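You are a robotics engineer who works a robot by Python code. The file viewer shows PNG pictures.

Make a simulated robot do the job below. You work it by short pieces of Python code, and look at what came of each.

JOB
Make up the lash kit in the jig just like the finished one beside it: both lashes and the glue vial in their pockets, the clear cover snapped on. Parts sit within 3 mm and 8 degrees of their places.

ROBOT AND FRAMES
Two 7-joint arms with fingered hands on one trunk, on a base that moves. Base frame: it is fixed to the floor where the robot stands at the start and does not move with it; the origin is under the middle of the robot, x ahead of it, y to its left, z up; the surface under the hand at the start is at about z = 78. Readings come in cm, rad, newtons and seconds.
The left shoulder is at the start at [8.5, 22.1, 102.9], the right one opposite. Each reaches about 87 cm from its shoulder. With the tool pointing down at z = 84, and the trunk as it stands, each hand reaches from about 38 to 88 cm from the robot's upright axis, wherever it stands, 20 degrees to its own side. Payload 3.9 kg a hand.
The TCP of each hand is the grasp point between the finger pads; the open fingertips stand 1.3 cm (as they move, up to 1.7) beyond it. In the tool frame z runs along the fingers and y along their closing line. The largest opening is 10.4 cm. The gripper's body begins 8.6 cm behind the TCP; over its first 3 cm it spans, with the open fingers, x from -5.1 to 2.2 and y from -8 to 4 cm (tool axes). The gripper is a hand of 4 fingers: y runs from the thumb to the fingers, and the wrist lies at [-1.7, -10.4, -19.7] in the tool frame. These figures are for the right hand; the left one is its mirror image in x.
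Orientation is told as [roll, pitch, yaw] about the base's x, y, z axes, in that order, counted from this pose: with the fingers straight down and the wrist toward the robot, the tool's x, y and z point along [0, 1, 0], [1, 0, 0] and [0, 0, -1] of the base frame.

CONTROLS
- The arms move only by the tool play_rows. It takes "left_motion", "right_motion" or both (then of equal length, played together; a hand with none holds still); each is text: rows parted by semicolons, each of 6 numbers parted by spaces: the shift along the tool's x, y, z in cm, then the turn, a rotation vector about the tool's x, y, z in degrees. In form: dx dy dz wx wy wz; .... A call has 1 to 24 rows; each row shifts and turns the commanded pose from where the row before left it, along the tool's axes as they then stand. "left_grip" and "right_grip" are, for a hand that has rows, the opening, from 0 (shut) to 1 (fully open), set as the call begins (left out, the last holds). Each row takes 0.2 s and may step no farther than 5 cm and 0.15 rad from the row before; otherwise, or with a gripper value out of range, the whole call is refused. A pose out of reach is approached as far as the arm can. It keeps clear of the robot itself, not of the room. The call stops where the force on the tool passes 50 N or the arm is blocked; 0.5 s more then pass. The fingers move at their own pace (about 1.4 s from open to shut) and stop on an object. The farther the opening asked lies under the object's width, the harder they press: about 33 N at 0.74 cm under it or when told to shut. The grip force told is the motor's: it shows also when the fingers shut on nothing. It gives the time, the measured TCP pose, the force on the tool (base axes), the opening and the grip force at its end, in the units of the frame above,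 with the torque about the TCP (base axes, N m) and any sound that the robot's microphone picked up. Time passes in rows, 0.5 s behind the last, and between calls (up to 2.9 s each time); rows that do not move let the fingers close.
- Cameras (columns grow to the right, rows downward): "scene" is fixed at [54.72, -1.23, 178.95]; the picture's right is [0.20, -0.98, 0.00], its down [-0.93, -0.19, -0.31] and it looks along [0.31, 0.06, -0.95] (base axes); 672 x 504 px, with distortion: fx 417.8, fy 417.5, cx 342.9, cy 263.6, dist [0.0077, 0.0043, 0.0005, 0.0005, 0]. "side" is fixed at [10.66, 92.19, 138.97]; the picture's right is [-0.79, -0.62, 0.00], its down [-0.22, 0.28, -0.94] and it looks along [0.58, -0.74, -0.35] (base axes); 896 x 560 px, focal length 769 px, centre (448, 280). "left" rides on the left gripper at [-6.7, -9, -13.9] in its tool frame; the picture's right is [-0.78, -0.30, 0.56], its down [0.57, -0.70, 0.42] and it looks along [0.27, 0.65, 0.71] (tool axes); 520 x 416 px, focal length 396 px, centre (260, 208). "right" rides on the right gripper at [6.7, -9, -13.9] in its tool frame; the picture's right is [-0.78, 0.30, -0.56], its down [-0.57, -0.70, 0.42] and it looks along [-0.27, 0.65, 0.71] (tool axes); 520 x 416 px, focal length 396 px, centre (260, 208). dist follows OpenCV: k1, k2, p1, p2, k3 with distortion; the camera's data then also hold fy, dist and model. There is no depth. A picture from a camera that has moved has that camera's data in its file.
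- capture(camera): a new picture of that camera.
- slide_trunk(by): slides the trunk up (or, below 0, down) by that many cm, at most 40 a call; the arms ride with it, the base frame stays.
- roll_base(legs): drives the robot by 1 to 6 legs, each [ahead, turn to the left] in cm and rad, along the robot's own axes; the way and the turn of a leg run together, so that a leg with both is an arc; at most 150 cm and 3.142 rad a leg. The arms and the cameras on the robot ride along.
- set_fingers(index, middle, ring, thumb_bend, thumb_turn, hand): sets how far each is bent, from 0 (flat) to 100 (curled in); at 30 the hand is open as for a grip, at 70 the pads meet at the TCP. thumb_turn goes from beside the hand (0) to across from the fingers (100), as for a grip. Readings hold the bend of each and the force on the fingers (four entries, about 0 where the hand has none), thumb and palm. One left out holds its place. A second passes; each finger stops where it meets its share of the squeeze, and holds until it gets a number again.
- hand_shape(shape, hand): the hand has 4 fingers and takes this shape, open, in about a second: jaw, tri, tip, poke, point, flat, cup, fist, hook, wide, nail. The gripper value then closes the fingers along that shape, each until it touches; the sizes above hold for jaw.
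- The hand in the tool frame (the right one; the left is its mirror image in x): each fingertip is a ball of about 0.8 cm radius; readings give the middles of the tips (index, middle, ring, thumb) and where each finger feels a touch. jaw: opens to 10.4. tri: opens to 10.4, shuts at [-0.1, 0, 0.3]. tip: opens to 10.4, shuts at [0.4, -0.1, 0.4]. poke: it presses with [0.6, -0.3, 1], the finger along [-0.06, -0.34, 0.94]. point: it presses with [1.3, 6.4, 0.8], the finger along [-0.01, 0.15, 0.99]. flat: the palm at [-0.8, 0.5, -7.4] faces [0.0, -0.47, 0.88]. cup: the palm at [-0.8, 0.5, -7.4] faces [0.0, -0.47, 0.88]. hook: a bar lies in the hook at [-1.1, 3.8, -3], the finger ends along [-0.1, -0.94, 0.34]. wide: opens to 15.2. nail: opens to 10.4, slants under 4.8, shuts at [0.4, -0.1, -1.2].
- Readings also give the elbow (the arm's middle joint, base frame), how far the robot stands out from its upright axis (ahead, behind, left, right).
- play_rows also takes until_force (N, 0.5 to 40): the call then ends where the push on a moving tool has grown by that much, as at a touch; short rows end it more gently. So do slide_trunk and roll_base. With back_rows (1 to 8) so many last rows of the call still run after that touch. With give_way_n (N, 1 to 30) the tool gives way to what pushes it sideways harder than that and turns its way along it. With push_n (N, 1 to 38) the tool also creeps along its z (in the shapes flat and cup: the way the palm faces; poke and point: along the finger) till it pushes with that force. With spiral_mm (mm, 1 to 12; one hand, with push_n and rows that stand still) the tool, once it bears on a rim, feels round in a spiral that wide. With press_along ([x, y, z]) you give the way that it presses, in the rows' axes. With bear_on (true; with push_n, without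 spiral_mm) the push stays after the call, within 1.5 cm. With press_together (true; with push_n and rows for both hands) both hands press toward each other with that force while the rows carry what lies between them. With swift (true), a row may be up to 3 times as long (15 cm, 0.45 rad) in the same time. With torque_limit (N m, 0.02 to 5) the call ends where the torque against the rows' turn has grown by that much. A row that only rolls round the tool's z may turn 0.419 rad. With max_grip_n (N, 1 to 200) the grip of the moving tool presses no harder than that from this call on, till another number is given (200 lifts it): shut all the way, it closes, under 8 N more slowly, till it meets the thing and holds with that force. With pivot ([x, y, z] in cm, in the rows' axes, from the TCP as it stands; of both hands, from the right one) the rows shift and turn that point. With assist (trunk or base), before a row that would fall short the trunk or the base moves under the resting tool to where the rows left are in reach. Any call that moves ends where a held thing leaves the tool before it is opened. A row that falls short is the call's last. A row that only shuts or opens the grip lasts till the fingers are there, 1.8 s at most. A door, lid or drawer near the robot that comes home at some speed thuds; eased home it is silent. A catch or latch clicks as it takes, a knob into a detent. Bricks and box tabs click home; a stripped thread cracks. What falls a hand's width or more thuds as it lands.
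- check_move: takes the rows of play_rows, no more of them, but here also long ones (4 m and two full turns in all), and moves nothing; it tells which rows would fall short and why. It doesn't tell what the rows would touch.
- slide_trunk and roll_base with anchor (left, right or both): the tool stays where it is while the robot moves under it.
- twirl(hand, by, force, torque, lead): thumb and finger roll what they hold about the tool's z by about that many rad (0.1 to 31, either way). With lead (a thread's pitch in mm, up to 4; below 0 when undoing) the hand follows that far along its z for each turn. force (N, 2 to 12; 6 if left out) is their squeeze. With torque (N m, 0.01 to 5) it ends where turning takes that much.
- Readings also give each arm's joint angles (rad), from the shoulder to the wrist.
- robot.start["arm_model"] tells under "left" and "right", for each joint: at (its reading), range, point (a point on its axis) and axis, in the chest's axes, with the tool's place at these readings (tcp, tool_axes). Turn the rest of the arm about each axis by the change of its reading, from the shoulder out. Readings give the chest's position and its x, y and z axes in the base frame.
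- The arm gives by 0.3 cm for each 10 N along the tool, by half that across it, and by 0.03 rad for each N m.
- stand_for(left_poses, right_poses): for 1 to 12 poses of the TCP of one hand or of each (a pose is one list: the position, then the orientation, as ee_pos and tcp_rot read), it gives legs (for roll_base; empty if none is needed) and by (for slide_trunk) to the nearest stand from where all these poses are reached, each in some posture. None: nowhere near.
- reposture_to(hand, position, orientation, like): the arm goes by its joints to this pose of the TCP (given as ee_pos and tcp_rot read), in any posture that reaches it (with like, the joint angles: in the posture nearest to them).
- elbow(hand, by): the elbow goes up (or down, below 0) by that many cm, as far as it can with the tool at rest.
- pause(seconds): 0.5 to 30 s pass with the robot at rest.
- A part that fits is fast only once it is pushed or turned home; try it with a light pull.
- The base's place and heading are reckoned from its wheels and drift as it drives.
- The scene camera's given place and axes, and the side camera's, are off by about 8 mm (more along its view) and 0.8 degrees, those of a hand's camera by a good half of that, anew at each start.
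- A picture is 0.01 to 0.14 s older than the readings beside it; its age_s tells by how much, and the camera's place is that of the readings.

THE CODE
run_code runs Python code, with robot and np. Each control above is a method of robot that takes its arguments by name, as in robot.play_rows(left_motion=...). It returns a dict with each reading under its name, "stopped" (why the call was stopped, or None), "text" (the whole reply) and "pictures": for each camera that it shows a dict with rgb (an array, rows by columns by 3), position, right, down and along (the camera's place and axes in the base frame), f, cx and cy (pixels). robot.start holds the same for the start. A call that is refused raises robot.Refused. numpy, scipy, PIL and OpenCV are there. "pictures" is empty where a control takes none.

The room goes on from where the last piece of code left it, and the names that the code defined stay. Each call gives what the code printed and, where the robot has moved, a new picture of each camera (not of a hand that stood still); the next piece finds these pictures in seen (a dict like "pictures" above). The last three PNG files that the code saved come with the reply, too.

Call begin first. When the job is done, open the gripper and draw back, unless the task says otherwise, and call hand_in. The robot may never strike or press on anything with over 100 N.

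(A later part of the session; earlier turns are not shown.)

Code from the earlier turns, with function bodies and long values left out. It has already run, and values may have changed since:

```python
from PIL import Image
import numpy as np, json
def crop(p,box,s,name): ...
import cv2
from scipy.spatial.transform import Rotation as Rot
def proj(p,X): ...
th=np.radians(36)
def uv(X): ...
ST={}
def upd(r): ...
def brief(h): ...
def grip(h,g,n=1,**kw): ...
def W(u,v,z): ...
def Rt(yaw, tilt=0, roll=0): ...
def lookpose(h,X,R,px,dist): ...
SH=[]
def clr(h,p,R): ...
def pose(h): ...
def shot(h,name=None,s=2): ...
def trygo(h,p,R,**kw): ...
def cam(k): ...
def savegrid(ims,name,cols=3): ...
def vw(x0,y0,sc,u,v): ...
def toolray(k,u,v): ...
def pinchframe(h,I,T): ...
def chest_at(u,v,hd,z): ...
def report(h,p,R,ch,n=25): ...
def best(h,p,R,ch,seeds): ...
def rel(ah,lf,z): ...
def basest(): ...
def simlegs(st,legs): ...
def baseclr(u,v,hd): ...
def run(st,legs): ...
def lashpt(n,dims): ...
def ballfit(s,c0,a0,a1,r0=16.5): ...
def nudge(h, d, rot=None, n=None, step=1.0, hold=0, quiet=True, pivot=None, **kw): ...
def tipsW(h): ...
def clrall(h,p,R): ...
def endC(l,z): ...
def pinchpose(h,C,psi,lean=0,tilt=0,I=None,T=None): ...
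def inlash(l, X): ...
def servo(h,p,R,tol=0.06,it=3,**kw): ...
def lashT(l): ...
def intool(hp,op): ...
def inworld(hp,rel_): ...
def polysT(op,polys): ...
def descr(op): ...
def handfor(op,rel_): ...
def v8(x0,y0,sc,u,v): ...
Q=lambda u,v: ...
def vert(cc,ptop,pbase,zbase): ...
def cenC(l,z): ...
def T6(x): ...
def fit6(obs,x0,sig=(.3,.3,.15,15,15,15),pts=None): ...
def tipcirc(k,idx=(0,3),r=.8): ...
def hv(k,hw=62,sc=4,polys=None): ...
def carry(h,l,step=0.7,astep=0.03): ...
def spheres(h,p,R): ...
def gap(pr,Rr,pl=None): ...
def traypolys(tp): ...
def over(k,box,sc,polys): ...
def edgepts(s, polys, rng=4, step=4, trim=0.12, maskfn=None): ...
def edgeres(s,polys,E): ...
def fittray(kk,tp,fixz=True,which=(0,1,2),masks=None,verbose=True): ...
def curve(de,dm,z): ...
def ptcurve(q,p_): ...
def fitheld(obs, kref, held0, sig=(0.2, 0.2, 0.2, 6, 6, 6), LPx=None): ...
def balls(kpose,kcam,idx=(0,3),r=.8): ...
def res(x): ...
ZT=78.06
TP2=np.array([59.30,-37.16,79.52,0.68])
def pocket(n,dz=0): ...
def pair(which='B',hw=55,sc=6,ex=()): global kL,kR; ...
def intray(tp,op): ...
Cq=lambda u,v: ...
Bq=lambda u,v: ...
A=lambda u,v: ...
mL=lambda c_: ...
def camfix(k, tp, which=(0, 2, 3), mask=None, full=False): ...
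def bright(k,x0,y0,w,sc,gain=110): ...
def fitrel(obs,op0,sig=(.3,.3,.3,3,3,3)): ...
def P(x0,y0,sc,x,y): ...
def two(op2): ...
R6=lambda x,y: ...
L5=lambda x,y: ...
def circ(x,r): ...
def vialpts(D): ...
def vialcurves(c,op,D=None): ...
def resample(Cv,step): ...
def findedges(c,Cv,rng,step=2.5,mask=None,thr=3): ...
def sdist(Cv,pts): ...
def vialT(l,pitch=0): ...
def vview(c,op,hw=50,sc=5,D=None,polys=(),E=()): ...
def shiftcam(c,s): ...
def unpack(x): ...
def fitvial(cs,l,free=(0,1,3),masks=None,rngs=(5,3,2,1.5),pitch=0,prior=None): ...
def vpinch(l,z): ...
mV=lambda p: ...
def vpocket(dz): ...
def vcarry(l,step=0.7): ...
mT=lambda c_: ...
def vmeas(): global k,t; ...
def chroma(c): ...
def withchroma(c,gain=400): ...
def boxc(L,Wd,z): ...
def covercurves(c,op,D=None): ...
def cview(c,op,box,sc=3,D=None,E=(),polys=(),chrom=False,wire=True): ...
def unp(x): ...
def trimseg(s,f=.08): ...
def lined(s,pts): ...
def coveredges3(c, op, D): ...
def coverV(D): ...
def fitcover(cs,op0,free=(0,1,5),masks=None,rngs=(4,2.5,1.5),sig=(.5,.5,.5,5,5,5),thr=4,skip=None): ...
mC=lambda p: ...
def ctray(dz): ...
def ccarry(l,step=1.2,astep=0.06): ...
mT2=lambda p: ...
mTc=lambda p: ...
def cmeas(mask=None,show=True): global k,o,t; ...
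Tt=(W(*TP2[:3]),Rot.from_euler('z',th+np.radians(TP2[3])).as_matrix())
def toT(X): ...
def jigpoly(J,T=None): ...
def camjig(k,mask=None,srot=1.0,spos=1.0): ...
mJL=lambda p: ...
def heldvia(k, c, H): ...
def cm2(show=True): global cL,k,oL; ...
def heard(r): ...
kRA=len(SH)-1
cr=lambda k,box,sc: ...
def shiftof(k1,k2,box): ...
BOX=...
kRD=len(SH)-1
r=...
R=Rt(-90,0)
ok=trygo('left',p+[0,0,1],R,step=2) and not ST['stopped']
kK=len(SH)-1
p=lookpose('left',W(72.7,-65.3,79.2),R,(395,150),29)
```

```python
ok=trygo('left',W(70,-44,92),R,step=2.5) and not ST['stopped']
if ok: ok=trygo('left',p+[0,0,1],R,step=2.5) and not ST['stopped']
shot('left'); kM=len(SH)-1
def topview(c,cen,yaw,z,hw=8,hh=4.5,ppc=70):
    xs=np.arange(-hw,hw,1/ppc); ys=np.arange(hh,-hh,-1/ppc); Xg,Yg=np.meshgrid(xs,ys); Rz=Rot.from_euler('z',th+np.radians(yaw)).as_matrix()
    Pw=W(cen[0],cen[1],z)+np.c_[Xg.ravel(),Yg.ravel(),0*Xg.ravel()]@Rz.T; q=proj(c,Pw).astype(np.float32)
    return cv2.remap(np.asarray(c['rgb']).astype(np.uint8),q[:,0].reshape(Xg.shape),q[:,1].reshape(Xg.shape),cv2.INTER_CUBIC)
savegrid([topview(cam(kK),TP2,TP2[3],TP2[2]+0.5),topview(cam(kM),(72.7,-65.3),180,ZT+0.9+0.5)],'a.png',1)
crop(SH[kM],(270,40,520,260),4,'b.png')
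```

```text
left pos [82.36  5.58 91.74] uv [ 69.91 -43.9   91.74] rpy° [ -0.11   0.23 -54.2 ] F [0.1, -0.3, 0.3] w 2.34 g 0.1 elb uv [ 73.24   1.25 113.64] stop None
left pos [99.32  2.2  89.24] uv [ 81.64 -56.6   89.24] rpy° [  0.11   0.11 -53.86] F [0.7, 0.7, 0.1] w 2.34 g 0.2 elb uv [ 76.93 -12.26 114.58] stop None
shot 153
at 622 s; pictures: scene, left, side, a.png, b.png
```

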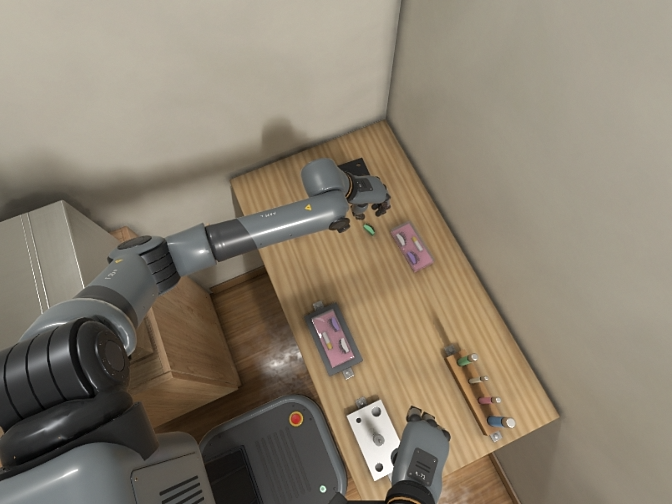

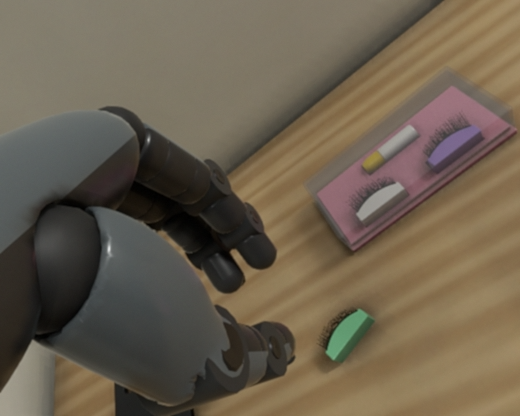

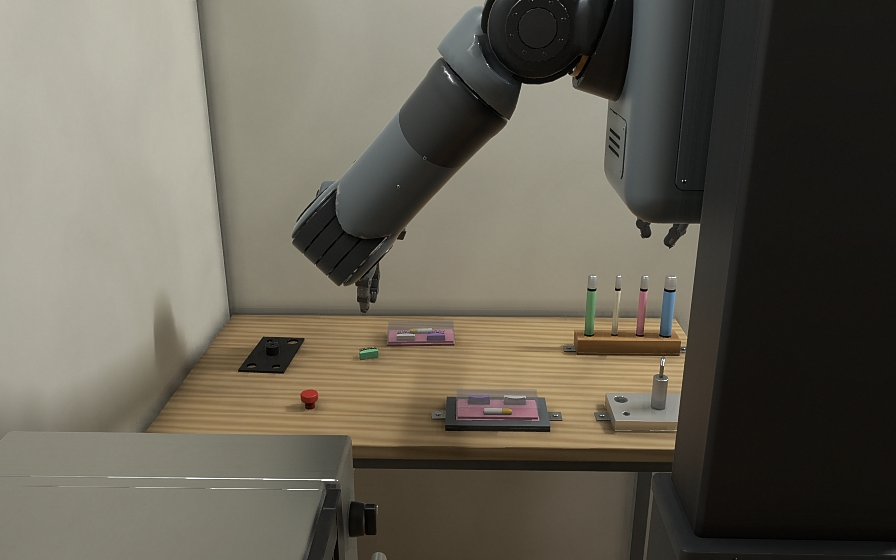

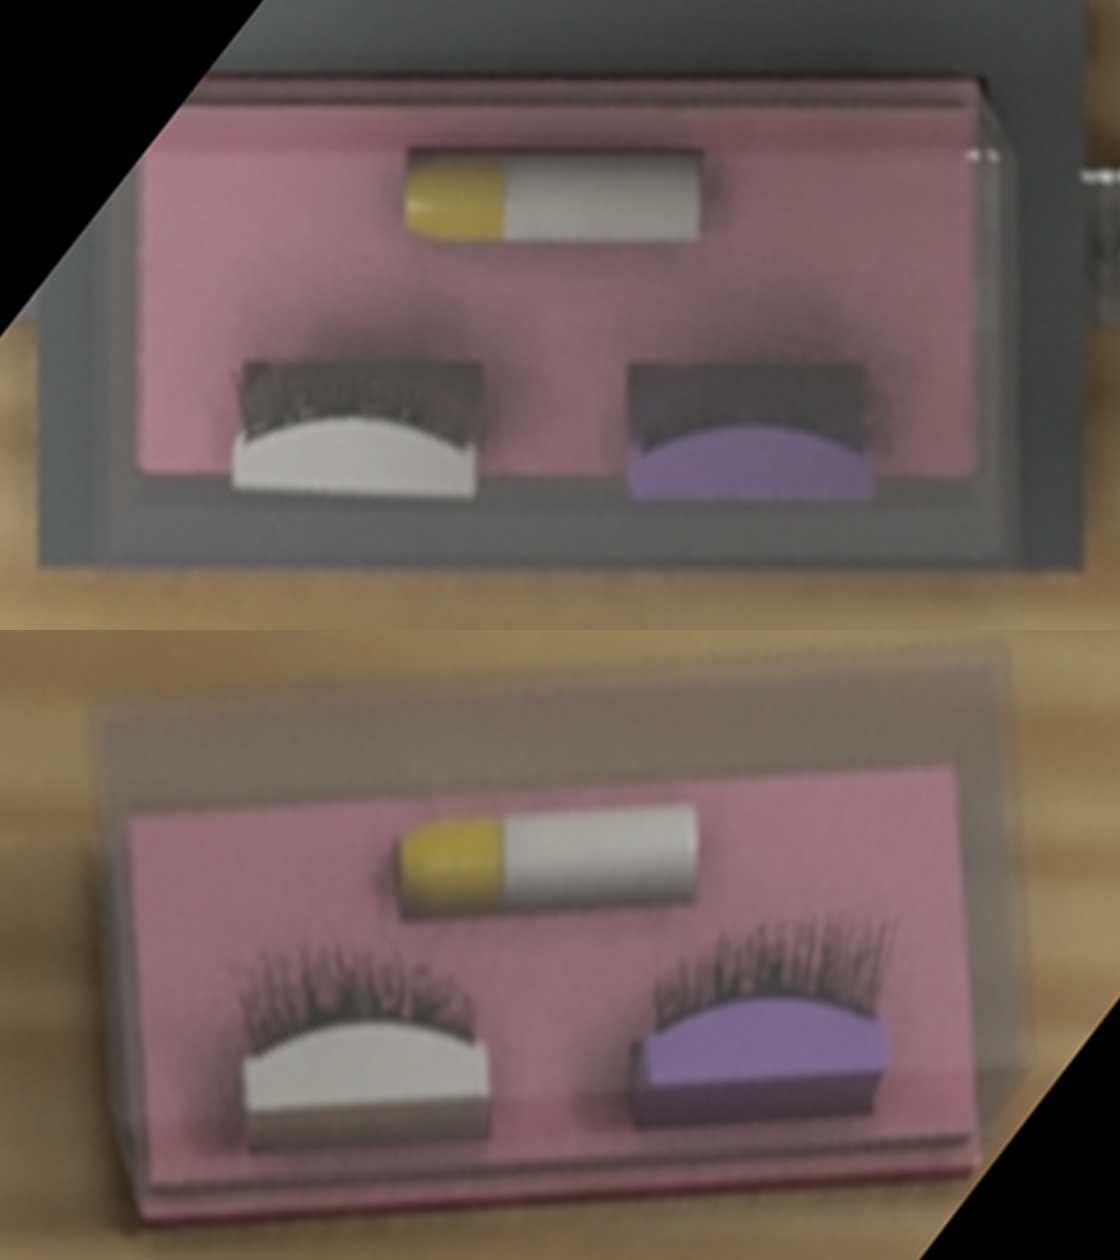

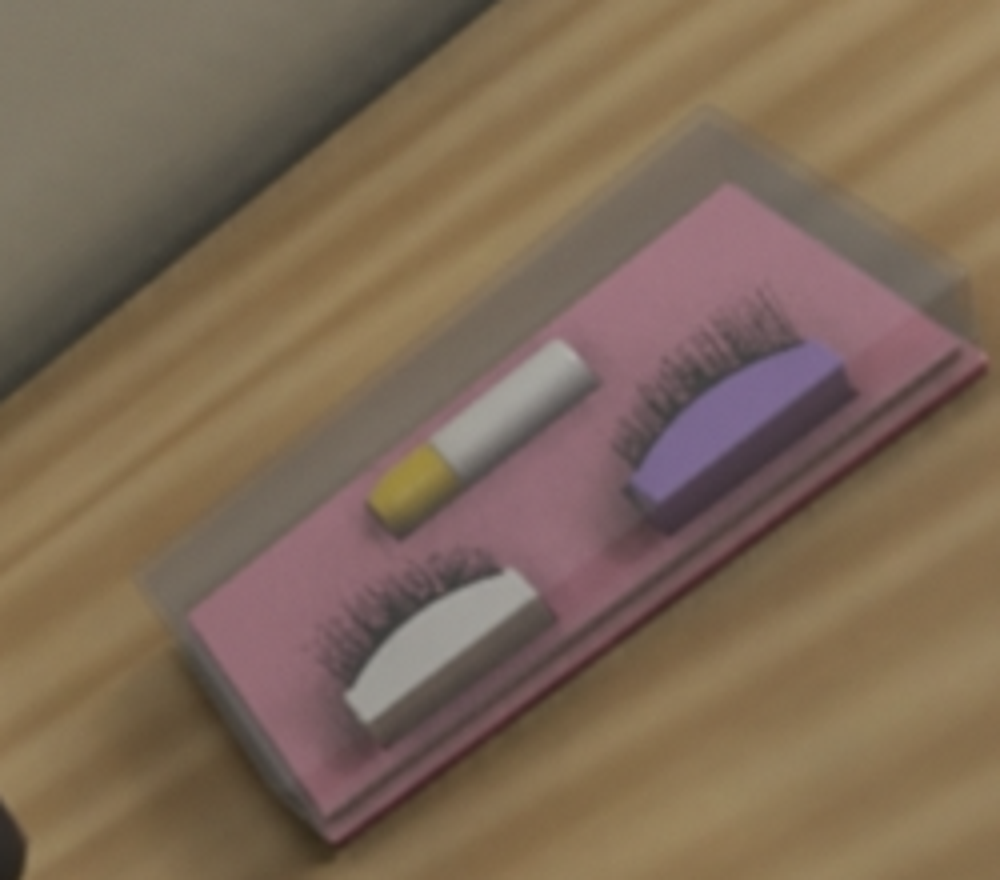

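```python
ok=trygo('left',W(81,-52,103),Rt(-95,0),step=2.5)
for h in('left','right'):
    upd(robot.hand_shape(shape='jaw',hand=h)); r=grip(h,1.0,3); brief(h); print(heard(r))
upd(robot.pause(seconds=2))
s=robot.capture(camera='side')['pictures']['side']; s0=robot.start['pictures']['side']
f=lambda s: np.array(Image.fromarray(np.asarray(s['rgb']).astype(np.uint8)).crop((220,260,700,460)).resize((1440,600),Image.BICUBIC))
savegrid([f(s0),f(s)],'a.png',1)
```

```text
left pos [ 96.25   5.65 102.79] uv [ 81.19 -52.   102.79] rpy° [ -0.4   -0.17 -58.9 ] F [1.6, 0.0, 0.4] w 2.34 g 0.1 elb uv [ 81.53  -6.76 118.99] stop None
left pos [ 96.25   5.65 102.77] uv [ 81.19 -52.   102.77] rpy° [ -0.4   -0.06 -58.9 ] F [-0.2, -1.1, 0.4] w 10.29 g 0.0 elb uv [ 81.53  -6.76 118.99] stop None
[]
right pos [ 53.7  -12.94 105.98] uv [ 35.84 -42.03 105.98] rpy° [ -0.06 -10.26 -14.15] F [-0.7, 0.1, -0.1] w 10.38 g 0.0 elb uv [ -7.31 -22.7  120.59] stop None
[]
at 629 s; pictures: scene, right, left, side, a.png
```

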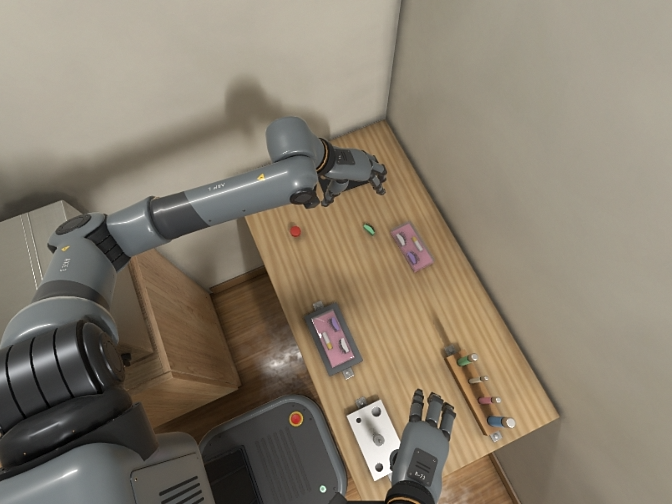

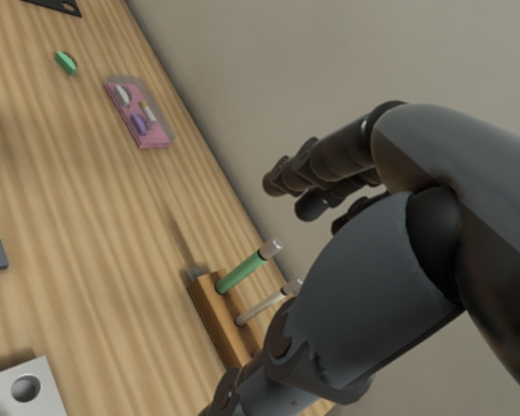

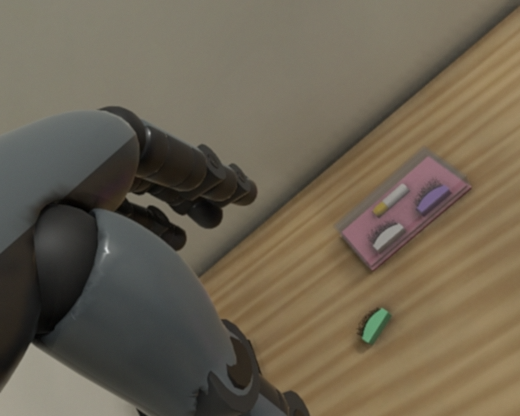

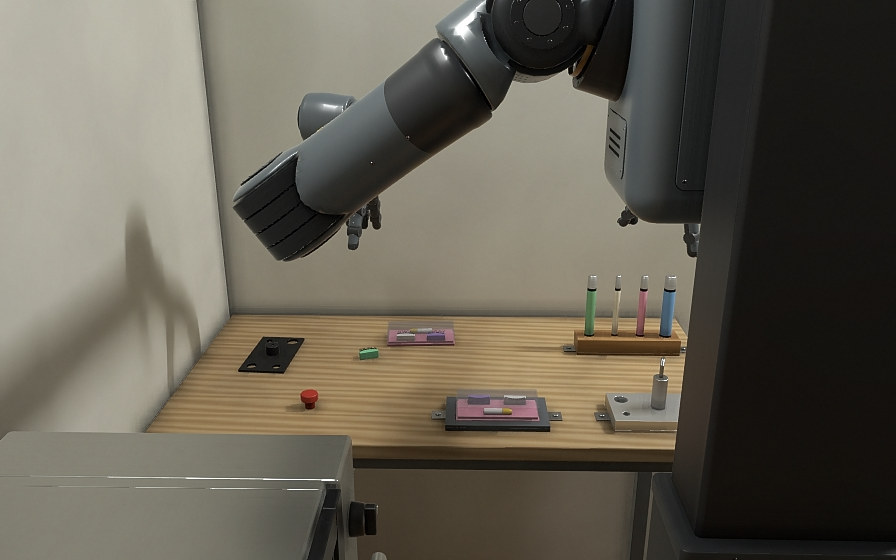

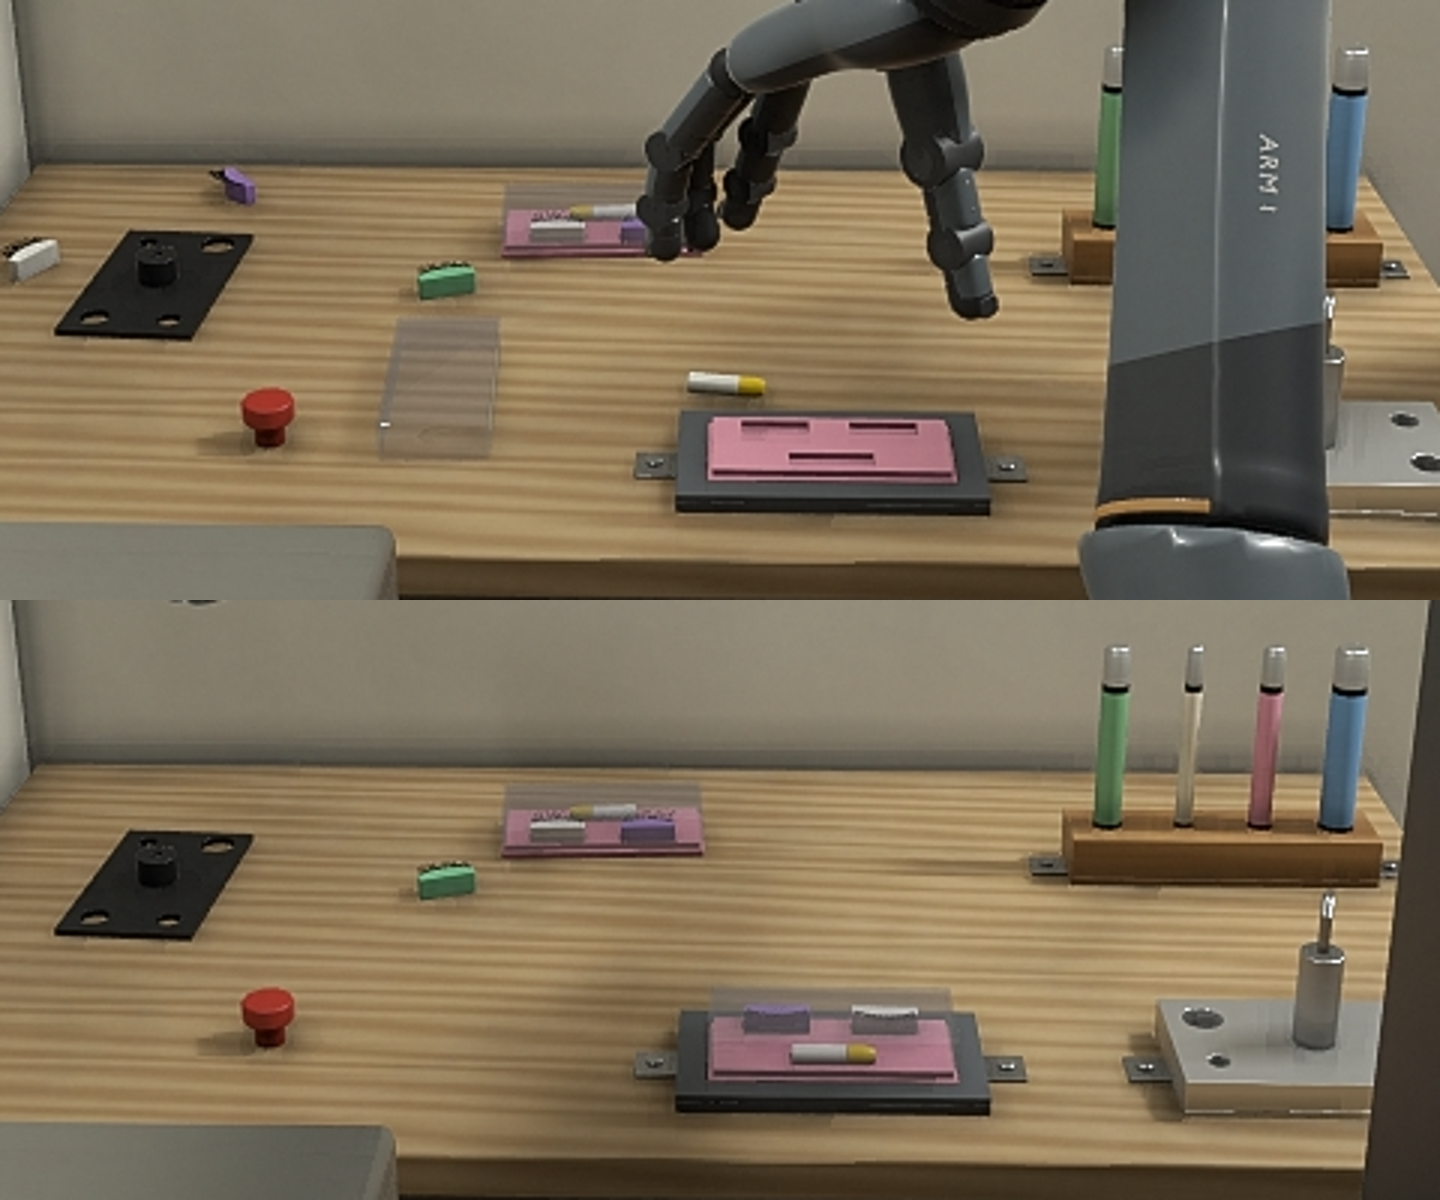

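Request:
hand_in()

```text
Handed in.
```

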